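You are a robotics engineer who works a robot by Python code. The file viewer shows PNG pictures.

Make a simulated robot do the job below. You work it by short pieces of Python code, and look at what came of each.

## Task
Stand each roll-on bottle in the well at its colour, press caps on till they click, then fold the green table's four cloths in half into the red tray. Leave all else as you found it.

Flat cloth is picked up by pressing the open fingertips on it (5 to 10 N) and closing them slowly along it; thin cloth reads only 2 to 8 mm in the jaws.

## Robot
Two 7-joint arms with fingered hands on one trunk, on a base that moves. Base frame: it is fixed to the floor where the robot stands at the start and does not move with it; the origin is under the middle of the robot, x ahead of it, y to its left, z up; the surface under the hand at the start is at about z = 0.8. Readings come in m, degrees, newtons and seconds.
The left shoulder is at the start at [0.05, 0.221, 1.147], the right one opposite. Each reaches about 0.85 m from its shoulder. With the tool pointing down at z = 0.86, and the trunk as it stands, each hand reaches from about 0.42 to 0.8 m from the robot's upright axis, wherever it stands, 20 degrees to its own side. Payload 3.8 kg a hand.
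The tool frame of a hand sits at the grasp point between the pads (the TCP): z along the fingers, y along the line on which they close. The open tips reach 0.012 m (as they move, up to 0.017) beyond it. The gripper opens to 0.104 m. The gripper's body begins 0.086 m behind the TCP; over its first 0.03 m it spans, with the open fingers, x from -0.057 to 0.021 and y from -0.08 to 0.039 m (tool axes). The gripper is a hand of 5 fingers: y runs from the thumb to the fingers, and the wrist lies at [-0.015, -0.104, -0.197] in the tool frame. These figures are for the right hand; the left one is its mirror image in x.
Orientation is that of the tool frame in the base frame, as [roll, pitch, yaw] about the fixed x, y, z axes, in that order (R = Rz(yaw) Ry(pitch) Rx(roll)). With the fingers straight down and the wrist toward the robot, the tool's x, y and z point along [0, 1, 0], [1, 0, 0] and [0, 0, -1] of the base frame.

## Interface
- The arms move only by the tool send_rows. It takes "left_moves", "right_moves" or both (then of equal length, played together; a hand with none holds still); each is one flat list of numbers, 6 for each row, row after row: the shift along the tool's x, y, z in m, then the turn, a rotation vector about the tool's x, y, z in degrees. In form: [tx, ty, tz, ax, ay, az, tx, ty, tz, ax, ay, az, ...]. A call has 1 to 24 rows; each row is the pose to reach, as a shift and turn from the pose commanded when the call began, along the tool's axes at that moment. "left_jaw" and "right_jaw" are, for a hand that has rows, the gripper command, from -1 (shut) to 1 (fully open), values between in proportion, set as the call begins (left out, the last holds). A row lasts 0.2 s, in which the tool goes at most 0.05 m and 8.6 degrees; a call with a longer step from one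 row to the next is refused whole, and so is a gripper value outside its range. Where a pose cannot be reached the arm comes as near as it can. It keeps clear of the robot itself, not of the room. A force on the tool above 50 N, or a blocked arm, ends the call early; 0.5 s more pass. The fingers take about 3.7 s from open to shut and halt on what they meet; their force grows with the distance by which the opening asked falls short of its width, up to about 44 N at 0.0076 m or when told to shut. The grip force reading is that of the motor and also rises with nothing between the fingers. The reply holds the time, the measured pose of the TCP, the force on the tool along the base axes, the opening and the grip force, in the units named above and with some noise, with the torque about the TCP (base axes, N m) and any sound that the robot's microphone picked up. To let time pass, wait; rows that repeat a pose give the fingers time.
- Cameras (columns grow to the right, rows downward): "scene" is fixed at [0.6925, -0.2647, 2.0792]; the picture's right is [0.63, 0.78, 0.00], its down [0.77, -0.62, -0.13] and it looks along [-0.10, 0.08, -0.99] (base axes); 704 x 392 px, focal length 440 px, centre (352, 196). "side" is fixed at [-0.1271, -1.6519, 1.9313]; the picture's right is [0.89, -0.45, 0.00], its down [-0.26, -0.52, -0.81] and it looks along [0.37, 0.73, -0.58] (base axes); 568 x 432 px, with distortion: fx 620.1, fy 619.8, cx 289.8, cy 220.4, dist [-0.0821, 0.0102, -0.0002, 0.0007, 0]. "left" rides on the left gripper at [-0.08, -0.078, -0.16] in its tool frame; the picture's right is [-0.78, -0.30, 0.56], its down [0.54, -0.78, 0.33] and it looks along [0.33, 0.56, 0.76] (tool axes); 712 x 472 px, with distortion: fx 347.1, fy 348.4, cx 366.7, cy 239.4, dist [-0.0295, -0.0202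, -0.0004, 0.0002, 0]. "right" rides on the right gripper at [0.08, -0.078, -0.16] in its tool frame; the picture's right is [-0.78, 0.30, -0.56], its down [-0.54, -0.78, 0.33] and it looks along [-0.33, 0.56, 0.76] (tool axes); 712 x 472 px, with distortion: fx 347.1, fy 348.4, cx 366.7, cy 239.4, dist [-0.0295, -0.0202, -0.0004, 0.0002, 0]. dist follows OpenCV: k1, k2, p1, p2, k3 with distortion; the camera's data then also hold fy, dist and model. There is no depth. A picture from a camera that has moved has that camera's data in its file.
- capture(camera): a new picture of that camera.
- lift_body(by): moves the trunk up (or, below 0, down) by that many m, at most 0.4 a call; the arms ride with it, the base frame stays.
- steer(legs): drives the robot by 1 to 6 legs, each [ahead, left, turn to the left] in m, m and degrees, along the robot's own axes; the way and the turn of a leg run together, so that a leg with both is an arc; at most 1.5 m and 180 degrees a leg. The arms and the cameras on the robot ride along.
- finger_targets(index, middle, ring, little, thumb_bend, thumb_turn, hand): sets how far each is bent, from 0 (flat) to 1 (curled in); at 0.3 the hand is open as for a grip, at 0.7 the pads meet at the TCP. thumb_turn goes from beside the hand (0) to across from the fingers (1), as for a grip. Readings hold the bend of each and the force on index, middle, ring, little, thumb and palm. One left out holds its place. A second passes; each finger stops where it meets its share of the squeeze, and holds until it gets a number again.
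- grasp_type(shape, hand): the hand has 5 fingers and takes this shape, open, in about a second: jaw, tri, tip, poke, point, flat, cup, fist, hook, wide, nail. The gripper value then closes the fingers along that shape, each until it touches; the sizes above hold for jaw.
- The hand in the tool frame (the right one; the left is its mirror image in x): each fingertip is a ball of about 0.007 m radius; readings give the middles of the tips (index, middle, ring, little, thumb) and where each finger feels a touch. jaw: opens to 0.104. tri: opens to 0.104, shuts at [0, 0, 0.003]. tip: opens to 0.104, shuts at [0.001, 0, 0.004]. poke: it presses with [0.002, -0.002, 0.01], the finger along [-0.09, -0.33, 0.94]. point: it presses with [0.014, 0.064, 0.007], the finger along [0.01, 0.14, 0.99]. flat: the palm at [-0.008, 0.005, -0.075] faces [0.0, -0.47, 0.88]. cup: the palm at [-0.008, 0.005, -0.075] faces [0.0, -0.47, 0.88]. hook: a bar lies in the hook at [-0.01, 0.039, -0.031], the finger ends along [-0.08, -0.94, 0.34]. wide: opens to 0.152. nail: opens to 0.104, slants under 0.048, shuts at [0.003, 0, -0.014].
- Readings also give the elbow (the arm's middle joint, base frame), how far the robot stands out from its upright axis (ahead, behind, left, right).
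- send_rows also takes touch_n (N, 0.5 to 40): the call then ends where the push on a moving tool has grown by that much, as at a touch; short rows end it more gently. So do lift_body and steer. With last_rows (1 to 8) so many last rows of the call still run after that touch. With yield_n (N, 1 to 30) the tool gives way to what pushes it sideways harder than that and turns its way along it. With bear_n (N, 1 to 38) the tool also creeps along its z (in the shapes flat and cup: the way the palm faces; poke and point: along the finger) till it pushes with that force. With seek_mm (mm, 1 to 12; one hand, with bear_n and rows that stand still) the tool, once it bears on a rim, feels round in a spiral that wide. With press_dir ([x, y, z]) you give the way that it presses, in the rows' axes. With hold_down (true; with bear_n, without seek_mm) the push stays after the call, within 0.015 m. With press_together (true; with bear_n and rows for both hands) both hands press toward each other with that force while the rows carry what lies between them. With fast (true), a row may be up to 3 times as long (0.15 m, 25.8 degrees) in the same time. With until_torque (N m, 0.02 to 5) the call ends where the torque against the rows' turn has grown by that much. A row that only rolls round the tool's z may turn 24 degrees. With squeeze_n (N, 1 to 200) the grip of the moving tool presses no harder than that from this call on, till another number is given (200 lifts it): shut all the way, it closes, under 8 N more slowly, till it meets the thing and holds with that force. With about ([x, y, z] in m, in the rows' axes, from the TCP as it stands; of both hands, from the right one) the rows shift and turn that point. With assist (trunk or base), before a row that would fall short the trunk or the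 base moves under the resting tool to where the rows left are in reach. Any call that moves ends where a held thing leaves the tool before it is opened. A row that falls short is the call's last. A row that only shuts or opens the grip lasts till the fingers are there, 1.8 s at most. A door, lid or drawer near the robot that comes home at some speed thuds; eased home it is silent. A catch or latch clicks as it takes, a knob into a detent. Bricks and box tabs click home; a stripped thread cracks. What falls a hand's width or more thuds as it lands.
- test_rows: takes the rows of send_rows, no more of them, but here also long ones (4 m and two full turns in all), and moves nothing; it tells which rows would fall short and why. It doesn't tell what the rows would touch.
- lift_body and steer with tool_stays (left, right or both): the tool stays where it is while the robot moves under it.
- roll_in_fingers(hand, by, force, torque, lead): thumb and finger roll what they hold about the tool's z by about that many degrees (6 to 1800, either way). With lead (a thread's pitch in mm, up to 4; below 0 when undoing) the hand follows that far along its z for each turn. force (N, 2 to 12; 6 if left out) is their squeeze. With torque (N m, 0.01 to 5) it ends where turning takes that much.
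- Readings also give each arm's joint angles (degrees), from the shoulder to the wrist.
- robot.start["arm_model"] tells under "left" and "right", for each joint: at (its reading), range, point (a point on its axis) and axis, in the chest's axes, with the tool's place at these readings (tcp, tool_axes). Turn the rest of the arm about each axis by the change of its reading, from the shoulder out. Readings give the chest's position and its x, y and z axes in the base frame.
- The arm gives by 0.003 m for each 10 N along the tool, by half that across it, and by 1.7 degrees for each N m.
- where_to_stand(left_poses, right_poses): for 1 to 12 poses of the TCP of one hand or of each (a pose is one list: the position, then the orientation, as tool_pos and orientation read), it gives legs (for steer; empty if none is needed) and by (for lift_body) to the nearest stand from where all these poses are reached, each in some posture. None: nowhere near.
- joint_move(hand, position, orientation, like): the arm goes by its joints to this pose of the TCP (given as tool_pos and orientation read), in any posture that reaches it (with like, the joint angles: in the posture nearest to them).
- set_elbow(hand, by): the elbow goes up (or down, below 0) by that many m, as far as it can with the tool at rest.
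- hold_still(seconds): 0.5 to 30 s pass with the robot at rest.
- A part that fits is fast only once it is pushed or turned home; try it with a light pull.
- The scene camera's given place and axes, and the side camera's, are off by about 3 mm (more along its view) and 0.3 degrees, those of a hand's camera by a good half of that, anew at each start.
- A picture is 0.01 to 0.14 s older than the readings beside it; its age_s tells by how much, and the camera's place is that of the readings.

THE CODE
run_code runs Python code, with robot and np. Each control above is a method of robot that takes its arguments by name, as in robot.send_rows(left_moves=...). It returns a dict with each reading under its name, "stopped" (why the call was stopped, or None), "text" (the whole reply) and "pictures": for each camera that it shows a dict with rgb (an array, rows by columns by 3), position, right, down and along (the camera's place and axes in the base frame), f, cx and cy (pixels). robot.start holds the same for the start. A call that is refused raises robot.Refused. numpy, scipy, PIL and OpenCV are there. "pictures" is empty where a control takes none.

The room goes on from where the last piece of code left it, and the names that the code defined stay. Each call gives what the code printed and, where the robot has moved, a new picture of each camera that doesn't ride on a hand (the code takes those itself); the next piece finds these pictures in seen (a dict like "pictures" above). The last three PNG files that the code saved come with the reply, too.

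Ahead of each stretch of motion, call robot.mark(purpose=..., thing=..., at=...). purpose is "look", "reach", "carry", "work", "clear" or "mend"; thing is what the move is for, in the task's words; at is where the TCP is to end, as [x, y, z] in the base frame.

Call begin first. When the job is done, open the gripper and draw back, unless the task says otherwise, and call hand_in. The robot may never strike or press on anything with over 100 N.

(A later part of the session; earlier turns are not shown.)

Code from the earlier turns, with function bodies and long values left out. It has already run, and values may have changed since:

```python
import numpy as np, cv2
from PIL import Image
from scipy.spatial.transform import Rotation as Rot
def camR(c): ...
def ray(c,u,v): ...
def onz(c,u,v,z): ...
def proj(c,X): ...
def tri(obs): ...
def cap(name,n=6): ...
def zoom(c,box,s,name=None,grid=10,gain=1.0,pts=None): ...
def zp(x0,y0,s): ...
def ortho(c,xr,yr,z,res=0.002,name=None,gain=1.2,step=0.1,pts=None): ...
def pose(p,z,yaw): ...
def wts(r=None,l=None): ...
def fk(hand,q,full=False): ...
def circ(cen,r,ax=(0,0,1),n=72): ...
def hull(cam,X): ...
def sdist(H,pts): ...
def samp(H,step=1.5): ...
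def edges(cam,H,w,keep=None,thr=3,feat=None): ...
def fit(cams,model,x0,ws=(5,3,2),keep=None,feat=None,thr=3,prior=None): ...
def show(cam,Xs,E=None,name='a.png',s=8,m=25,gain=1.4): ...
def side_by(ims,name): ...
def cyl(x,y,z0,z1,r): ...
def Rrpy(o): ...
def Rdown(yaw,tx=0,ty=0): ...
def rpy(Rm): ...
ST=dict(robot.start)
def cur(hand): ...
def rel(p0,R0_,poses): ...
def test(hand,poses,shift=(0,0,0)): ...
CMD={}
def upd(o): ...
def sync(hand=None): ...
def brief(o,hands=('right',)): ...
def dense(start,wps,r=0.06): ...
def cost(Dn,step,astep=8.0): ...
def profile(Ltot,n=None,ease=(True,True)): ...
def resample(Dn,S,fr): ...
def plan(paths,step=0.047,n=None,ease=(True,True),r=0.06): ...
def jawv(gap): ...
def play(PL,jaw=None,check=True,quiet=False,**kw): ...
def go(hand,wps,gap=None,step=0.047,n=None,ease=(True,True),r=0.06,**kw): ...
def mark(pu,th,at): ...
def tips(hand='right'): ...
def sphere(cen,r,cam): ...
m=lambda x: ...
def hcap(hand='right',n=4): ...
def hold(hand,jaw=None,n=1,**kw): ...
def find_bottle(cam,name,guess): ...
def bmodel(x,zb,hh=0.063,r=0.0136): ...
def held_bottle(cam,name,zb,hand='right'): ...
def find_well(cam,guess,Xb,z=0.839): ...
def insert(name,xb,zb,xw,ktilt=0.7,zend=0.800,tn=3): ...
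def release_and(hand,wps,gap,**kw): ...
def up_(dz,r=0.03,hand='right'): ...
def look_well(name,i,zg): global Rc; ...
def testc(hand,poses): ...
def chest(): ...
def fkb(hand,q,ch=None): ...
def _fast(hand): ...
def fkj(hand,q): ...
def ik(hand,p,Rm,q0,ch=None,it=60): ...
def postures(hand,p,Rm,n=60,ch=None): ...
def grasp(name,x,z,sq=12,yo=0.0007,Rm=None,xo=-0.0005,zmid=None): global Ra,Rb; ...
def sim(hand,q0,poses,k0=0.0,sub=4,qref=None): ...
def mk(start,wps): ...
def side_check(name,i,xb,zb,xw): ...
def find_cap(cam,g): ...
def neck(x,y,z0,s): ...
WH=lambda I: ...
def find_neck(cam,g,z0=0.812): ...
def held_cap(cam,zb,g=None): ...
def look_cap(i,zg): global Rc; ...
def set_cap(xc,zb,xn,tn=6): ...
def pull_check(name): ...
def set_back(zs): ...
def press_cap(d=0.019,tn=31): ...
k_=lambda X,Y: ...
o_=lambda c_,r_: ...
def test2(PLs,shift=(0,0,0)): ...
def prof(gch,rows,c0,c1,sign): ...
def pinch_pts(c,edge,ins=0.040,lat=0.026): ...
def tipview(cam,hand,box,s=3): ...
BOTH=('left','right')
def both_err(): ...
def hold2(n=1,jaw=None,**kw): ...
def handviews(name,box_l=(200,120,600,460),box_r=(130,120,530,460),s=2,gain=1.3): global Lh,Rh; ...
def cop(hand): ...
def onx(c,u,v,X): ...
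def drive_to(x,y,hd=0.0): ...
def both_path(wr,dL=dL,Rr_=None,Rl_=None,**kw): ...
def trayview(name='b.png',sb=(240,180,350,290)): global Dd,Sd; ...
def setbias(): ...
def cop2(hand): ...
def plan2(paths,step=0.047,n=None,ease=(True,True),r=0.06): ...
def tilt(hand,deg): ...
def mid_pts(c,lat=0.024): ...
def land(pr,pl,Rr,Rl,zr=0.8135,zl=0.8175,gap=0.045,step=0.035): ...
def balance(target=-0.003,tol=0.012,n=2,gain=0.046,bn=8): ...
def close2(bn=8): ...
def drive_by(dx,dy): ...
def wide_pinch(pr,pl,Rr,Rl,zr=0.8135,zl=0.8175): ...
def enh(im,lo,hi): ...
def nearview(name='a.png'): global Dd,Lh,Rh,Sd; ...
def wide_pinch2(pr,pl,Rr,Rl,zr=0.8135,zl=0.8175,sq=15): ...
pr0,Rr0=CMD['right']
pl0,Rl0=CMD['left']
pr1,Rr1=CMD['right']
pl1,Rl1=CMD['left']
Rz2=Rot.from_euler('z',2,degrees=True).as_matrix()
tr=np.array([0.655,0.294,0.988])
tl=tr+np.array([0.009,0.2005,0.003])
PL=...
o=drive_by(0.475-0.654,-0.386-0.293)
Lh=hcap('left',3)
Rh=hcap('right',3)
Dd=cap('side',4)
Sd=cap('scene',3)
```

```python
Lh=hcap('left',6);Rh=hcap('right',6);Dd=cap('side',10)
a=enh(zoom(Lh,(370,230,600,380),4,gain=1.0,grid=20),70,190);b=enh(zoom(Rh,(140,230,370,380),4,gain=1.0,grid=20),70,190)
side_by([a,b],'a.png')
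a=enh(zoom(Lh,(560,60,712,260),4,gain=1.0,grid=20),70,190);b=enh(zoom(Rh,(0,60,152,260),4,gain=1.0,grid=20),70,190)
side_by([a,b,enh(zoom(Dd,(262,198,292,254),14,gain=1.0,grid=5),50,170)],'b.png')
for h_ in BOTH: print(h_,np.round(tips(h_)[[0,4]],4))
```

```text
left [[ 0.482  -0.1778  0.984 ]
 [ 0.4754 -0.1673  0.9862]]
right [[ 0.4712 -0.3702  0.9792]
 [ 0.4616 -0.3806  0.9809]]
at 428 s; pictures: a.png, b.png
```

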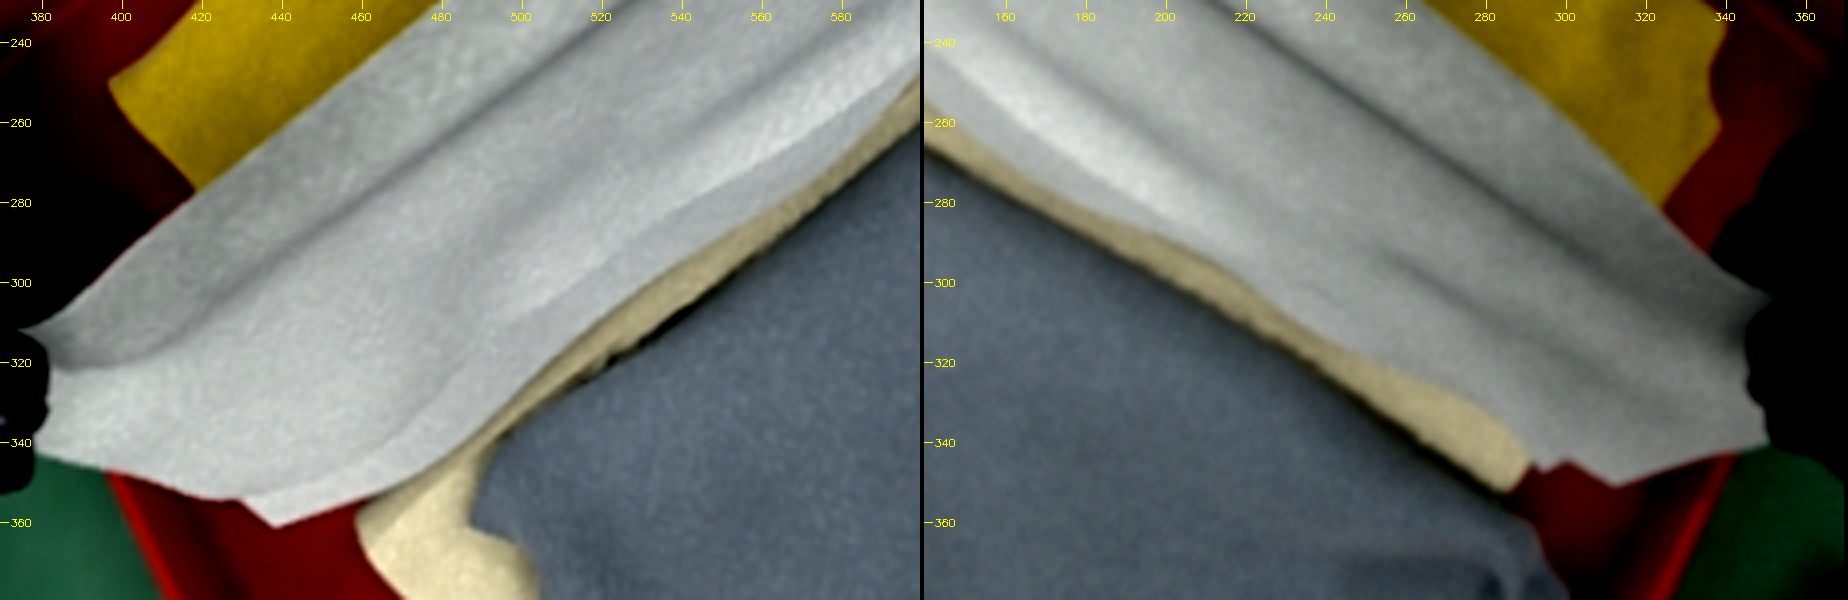

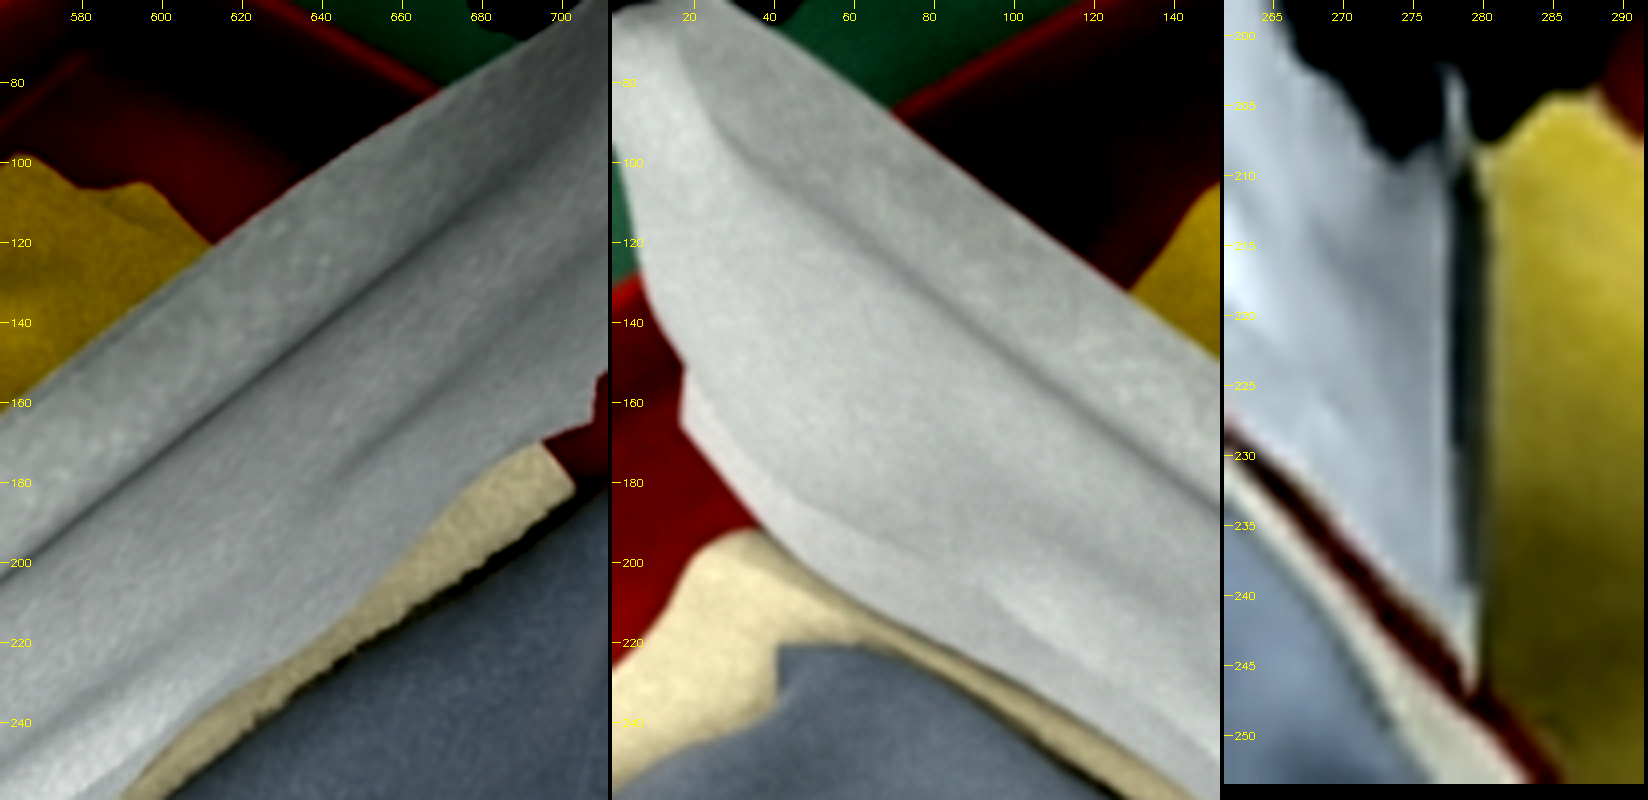

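```python
print('long L',tri([(Lh,438.3,361),(Rh,16.5,166)]))
print('long R',tri([(Lh,707.5,165),(Rh,294,347.5)]))
print('short R',tri([(Rh,312.5,351),(Dd,279.3,247)]))
print('long R side',tri([(Rh,294,347.5),(Dd,279.3,247)]))
print('short R side2',tri([(Rh,312.5,351),(Dd,278,241)]))
print('short L',tri([(Lh,429,354.5),(Rh,17.5,150)]))
print('short mid',tri([(Lh,540,287),(Rh,160,256)]))
print(Lh['position'],Rh['position'])
```

```text
long L (array([ 0.4889, -0.1289,  0.7961]), [0.4, 0.4])
long R (array([ 0.4716, -0.4041,  0.8326]), [0.2, 0.2])
short R (array([ 0.4662, -0.4099,  0.8615]), [2.6, 2.6])
long R side (array([ 0.4678, -0.3984,  0.8508]), [1.2, 1.2])
short R side2 (array([ 0.4633, -0.4039,  0.8785]), [0.7, 0.7])
short L (array([ 0.492 , -0.1327,  0.8217]), [0.3, 0.3])
short mid (array([ 0.5104, -0.2542,  0.7208]), [2.1, 2.1])
[ 0.393  -0.2435  1.1459] [ 0.3884 -0.302   1.142 ]
at 428 s; pictures: none, as the robot has not moved
```

```python
cr,Rr2=CMD['right'];cl,Rl2=CMD['left']
offR=cr-cur('right')[0];offL=cl-cur('left')[0];print(offR,offL)
dW=np.array([0.006,0.2008,0.004])
def wpath(ws,**kw):
    return plan2({'right':[(np.array(w[:3])+offR,Rr2,*w[3:]) for w in ws],'left':[(np.array(w[:3])+dW+offL,Rl2,*w[3:]) for w in ws]},**kw)
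mark('work','white cloth: lay it folded in half into the red tray',[0.592,-0.384,0.84])
PL=wpath([(0.481,-0.384,0.946,0.012),(0.501,-0.384,0.929)],step=0.014)
o=play(PL)
def farview(name='a.png'):
    global Lh,Rh,Sd,Dd
    Lh=hcap('left',2);Rh=hcap('right',2);Sd=cap('scene',3)
    xr=(0.44,0.65);yr=(-0.45,-0.11)
    a=ortho(Lh,xr,yr,0.816,0.00037,None,step=0.02,gain=1.0);b=ortho(Rh,xr,yr,0.812,0.00037,None,step=0.02,gain=1.0);c=ortho(Sd,xr,yr,0.812,0.00037,None,step=0.02,gain=1.0)
    Dd=cap('side',4); d=cv2.resize(zoom(Dd,(225,190,345,265),7,gain=1.0),(c.shape[1],c.shape[0]))
    Image.fromarray(enh(np.vstack([np.hstack([a,b]),np.hstack([c,d])]),40,200)).save(name)
farview()
Image.fromarray(enh(np.hstack([Lh['rgb'],Rh['rgb']]),30,200)).save('b.png')
```

```text
[0.0009 0.0008 0.0058] [-0.0004 -0.0001  0.0037]
t=429.2 stopped=None
 right pos [ 0.5004 -0.3847  0.9299] ori [-179.8    0.    93. ] F [-0.1, 1.8, -0.5] T [-0.03, -0.06, -0.03] gap 0.0047 grip 15.2 ff [0.0, 0.0, 0.0, 0.0, 0.0, 0.0] elbow [0.174, -0.6221, 1.0209]
 left pos [ 0.5067 -0.1837  0.9336] ori [-179.8   -0.3   80.9] F [0.7, -1.1, -0.1] T [-0.1, 0.09, -0.05] gap 0.0095 grip 15.0 ff [0.0, 0.0, 0.0, 0.1, 0.0, 0.1] elbow [0.1801, 0.063, 1.0301]
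  left joints allow a turn about the tool's z of: [100.0, -110.0] | right joints allow a turn about the tool's z of: [110.0, -110.0]
at 430 s; pictures: scene, side, a.png, b.png
```

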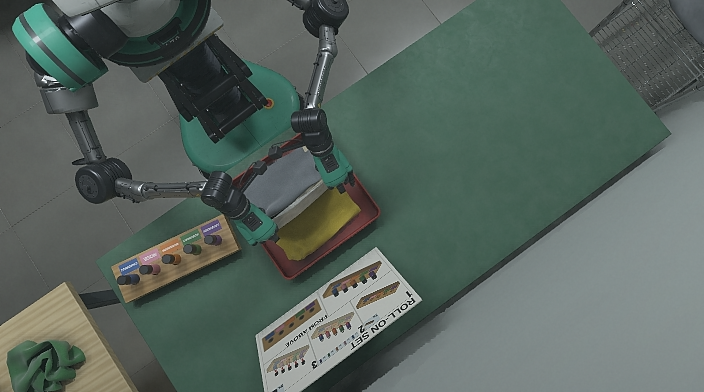

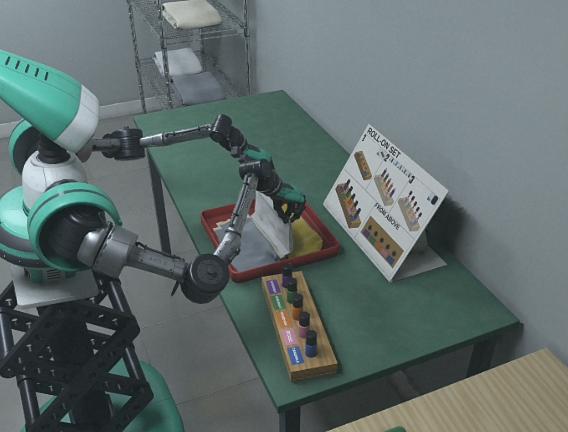

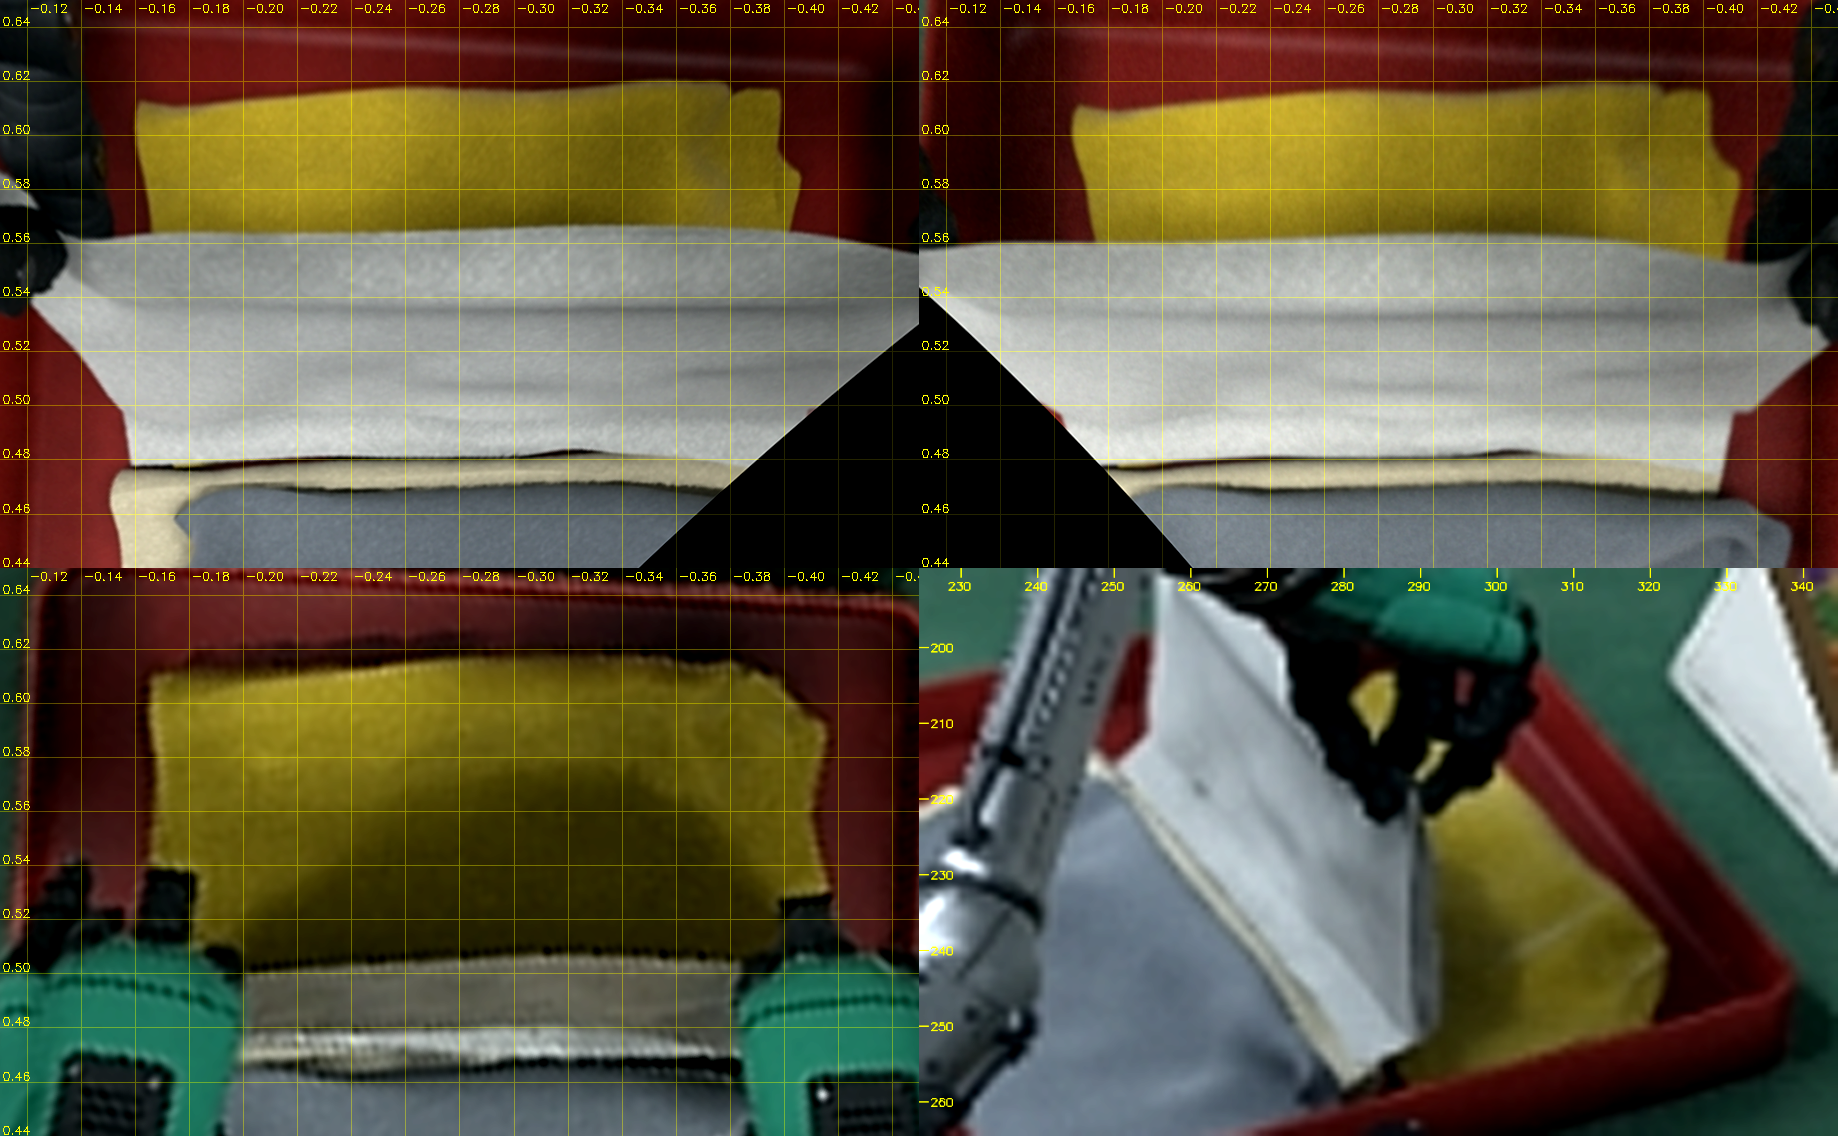

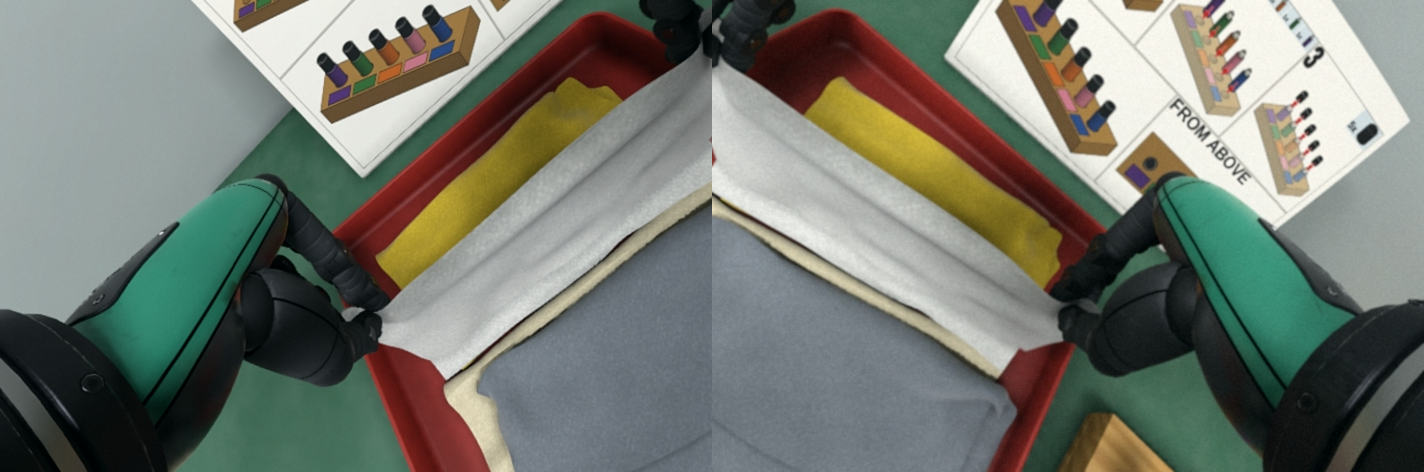

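```python
offR=CMD['right'][0]-cur('right')[0];offL=CMD['left'][0]-cur('left')[0];print(offR,offL)
PL=wpath([(0.486,-0.3845,0.929,0.006),(0.486,-0.3845,0.917)],step=0.009)
o=play(PL)
farview()
Image.fromarray(enh(np.hstack([Lh['rgb'],Rh['rgb']]),30,200)).save('b.png')
```

```text
[0.0015 0.0015 0.0049] [-0.0001  0.0004  0.0031]
t=430.9 stopped=None
 right pos [ 0.4864 -0.3846  0.9162] ori [-179.8    0.    93. ] F [0.0, 1.4, -0.5] T [-0.02, -0.03, -0.01] gap 0.0047 grip 14.7 ff [0.1, 0.1, 0.1, 0.1, 0.0, 0.1] elbow [0.1652, -0.6289, 1.0119]
 left pos [ 0.4911 -0.1841  0.9207] ori [-179.9   -0.3   80.9] F [0.8, -0.8, -0.3] T [-0.09, 0.1, -0.05] gap 0.0095 grip 15.3 ff [0.0, 0.0, 0.0, 0.0, 0.1, 0.0] elbow [0.171, 0.0712, 1.0209]
  left joints allow a turn about the tool's z of: [110.0, -120.0] | right joints allow a turn about the tool's z of: [120.0, -120.0]
at 431 s; pictures: scene, side, a.png, b.png
```

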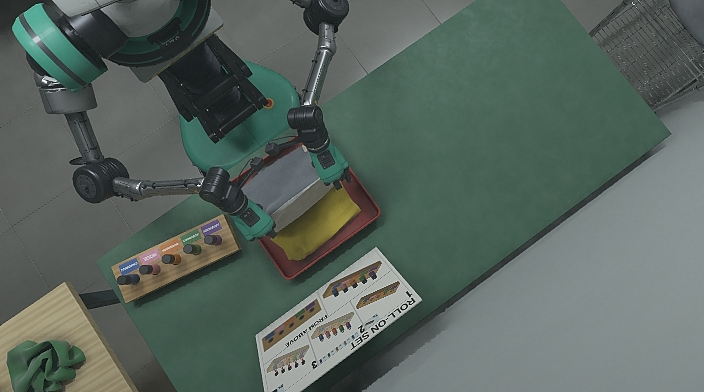

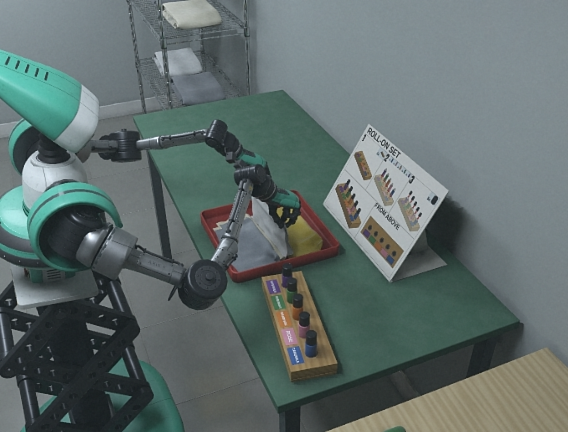

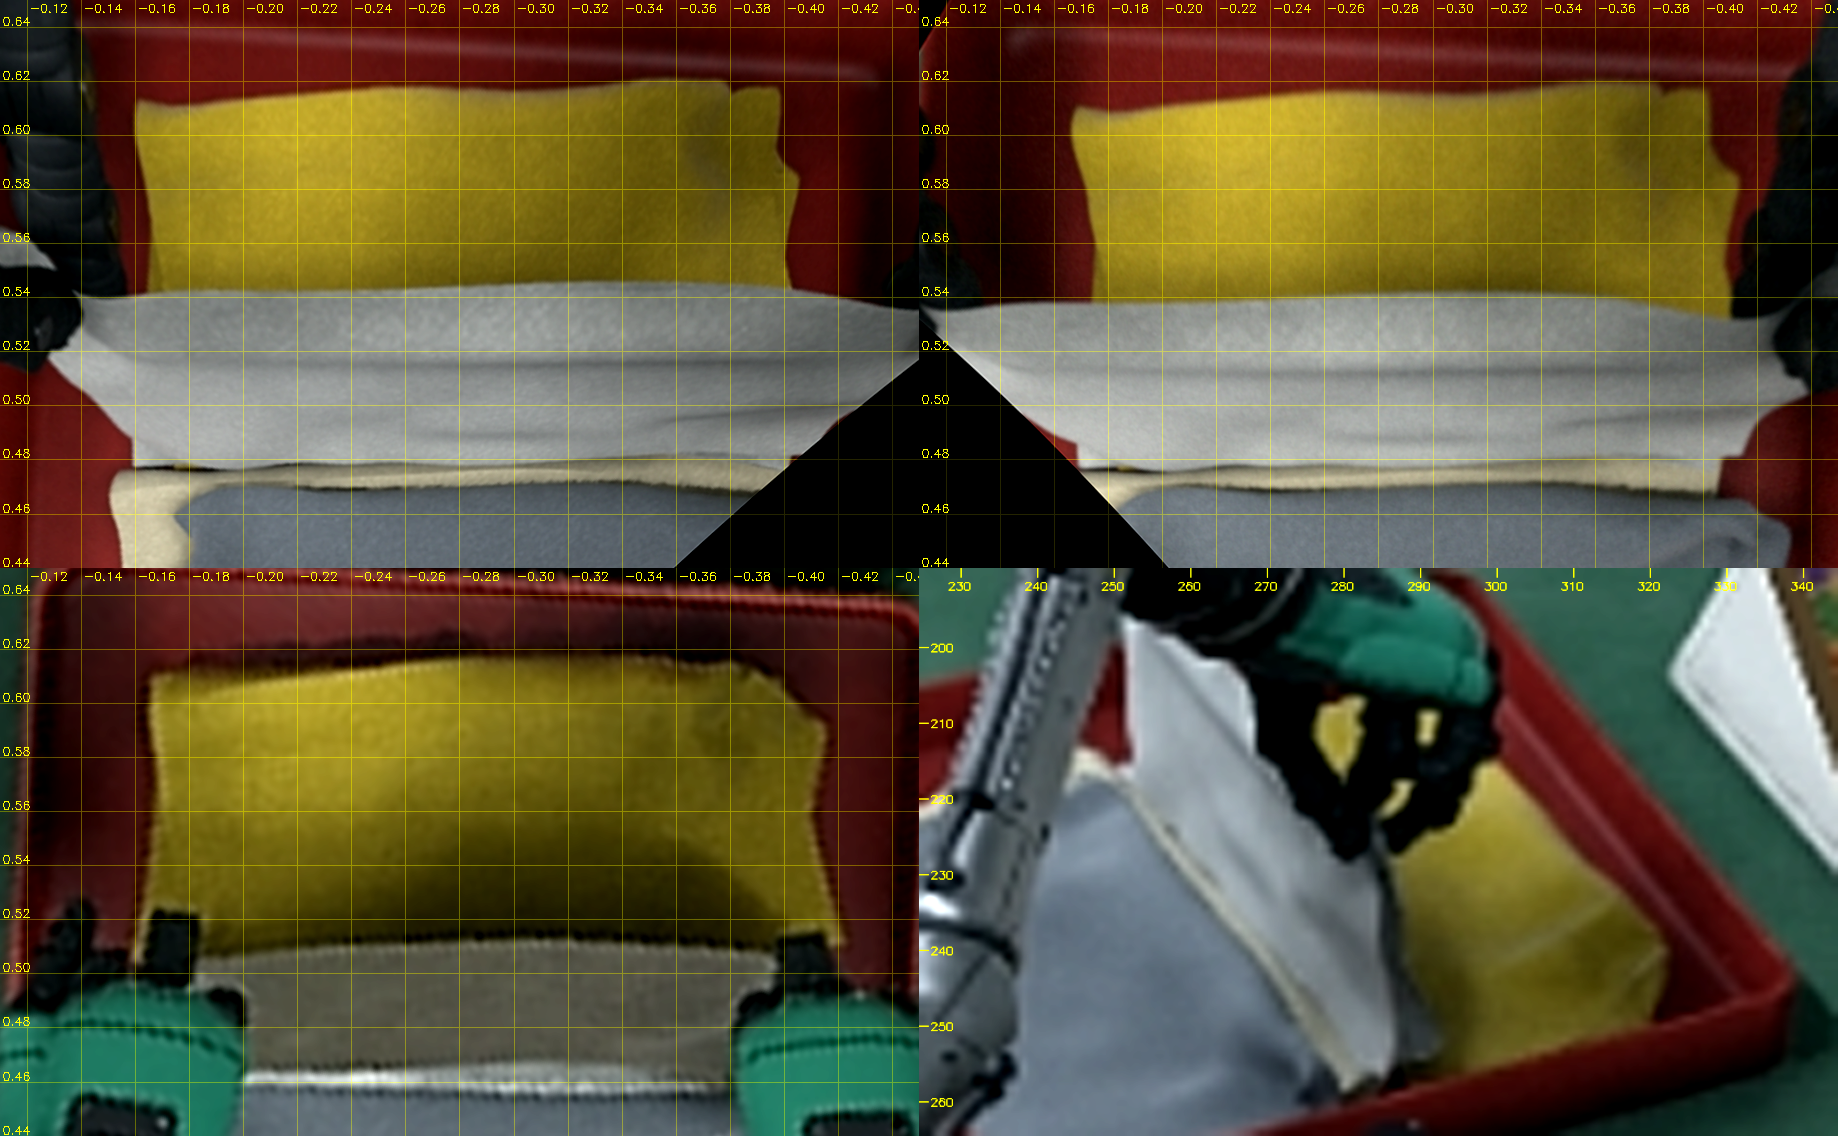

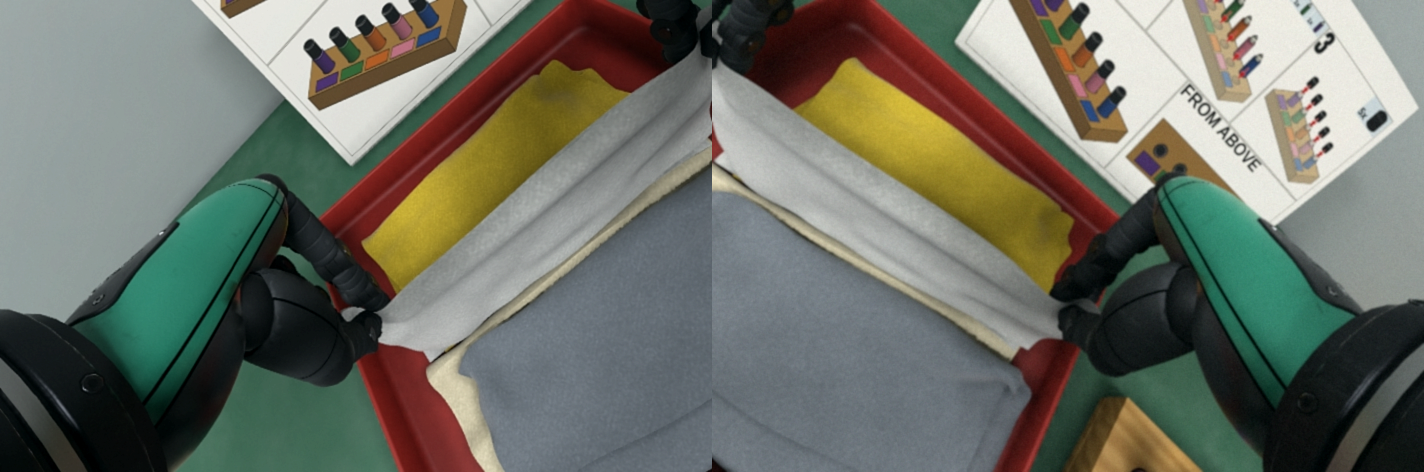

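```python
offR=CMD['right'][0]-cur('right')[0];offL=CMD['left'][0]-cur('left')[0];print(offR,offL)
PL=wpath([(0.552,-0.3855,0.862,0.03),(0.577,-0.386,0.844)],step=0.016)
o=play(PL)
farview()
Image.fromarray(enh(np.hstack([Lh['rgb'],Rh['rgb']]),30,200)).save('b.png')
```

```text
[0.0011 0.0016 0.0057] [0.0008 0.0008 0.0034]
t=433.2 stopped=None
 right pos [ 0.5772 -0.3862  0.8436] ori [-179.8    0.1   93. ] F [-0.2, 1.7, -0.4] T [-0.04, -0.05, -0.04] gap 0.0047 grip 15.3 ff [0.0, 0.0, 0.0, 0.0, 0.0, 0.0] elbow [0.1898, -0.5708, 1.0142]
 left pos [ 0.5828 -0.1849  0.847 ] ori [-179.7   -0.2   80.8] F [0.7, -0.9, -0.4] T [-0.11, 0.06, -0.04] gap 0.0095 grip 14.9 ff [0.1, 0.1, 0.0, 0.0, 0.1, 0.0] elbow [0.1971, 0.0082, 1.022]
  left joints allow a turn about the tool's z of: [50.0, -60.0] | right joints allow a turn about the tool's z of: [60.0, -60.0]
at 433 s; pictures: scene, side, a.png, b.png
```

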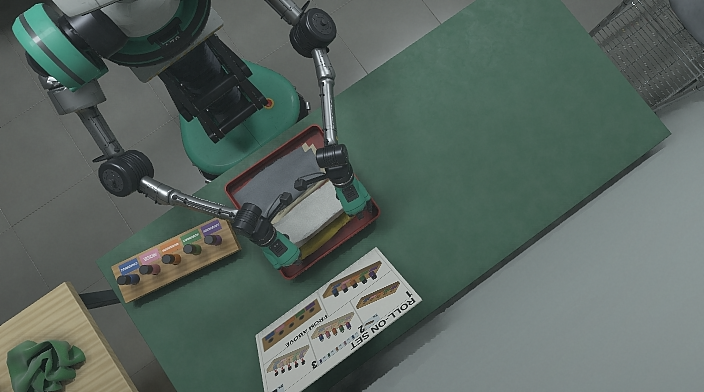

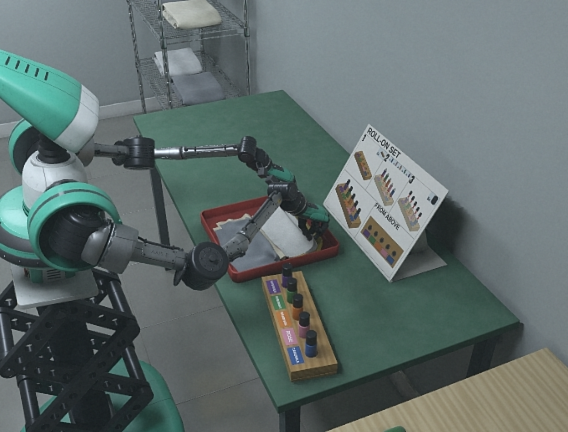

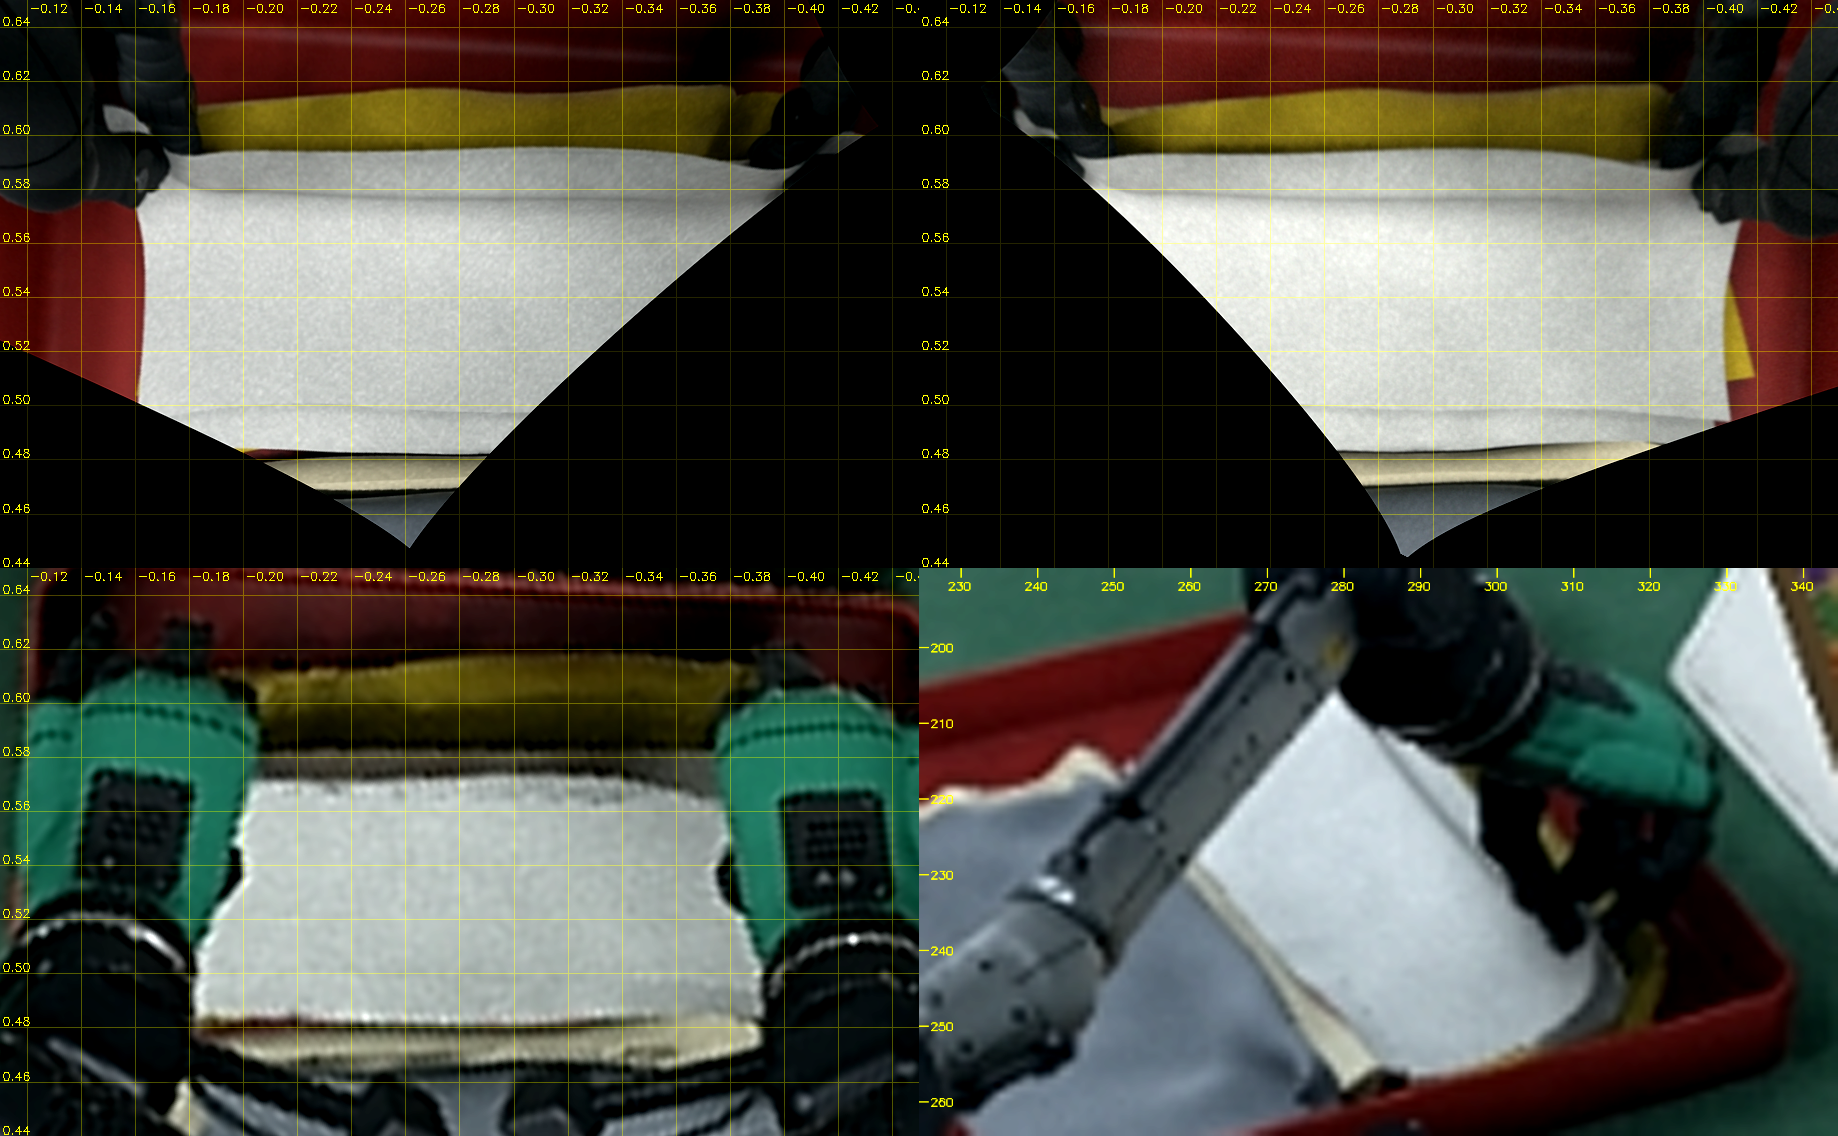

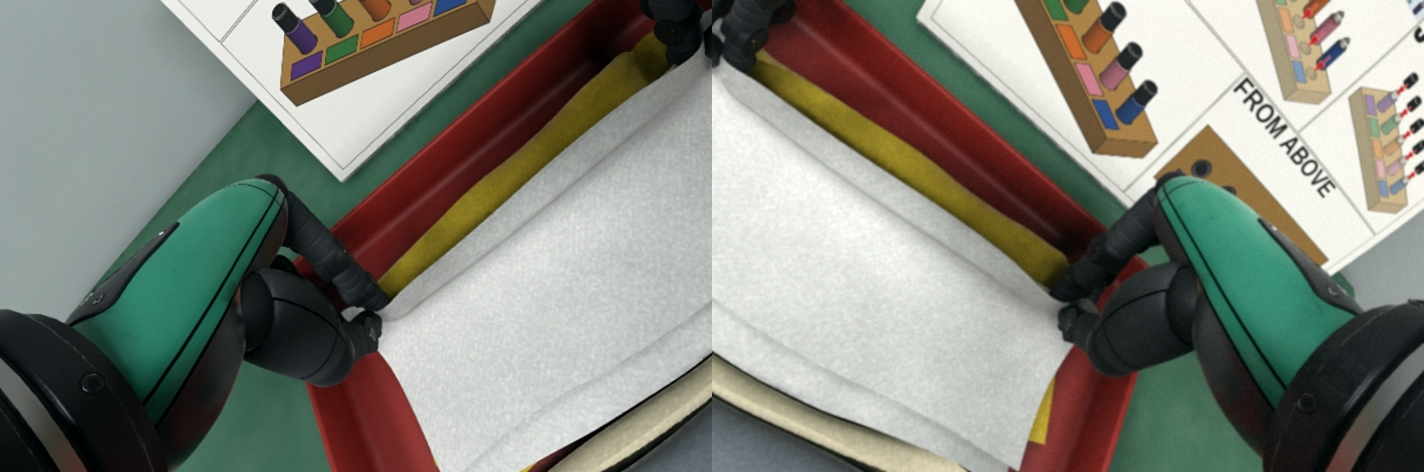

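```python
offR=CMD['right'][0]-cur('right')[0];offL=CMD['left'][0]-cur('left')[0]
PL=wpath([(0.584,-0.386,0.835)],step=0.007)
o=play(PL)
mark('clear','white cloth',[0.60,-0.386,0.93])
o=hold2(1,jaw=jawv(0.024))
farview()
Image.fromarray(enh(np.hstack([Lh['rgb'],Rh['rgb']]),30,200)).save('b.png')
```

```text
t=434.2 stopped=None
 right pos [ 0.5832 -0.3863  0.8355] ori [-179.9    0.    93. ] F [-0.2, 1.6, -0.5] T [-0.04, -0.06, -0.03] gap 0.0047 grip 14.8 ff [0.1, 0.0, 0.0, 0.0, 0.1, 0.0] elbow [0.1919, -0.5649, 1.014]
 left pos [ 0.59   -0.1851  0.8396] ori [-179.8   -0.2   80.8] F [0.5, -0.9, -0.2] T [-0.11, 0.05, -0.05] gap 0.0095 grip 14.9 ff [0.0, 0.0, 0.0, 0.0, 0.0, 0.1] elbow [0.1992, -0.0001, 1.0229]
  left joints allow a turn about the tool's z of: [50.0, -60.0] | right joints allow a turn about the tool's z of: [60.0, -60.0]
t=435.3 stopped=None
 left pos [ 0.5901 -0.1848  0.8396] ori [-179.8   -0.3   80.8] F [0.5, 0.7, -0.2] T [-0.11, 0.04, -0.07] gap 0.0240 grip 0.0 ff [0.1, 0.1, 0.0, 0.0, 0.0, 0.0] elbow [0.1992, -0.0001, 1.0229]
 right pos [ 0.5833 -0.387   0.8353] ori [-179.9    0.1   93. ] F [-0.2, 0.3, -0.4] T [-0.06, -0.05, -0.03] gap 0.0243 grip 0.0 ff [0.0, 0.0, 0.0, 0.1, 0.0, 0.0] elbow [0.1919, -0.5649, 1.014]
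  left joints allow a turn about the tool's z of: [50.0, -60.0] | right joints allow a turn about the tool's z of: [60.0, -60.0]
at 435 s; pictures: scene, side, a.png, b.png
```

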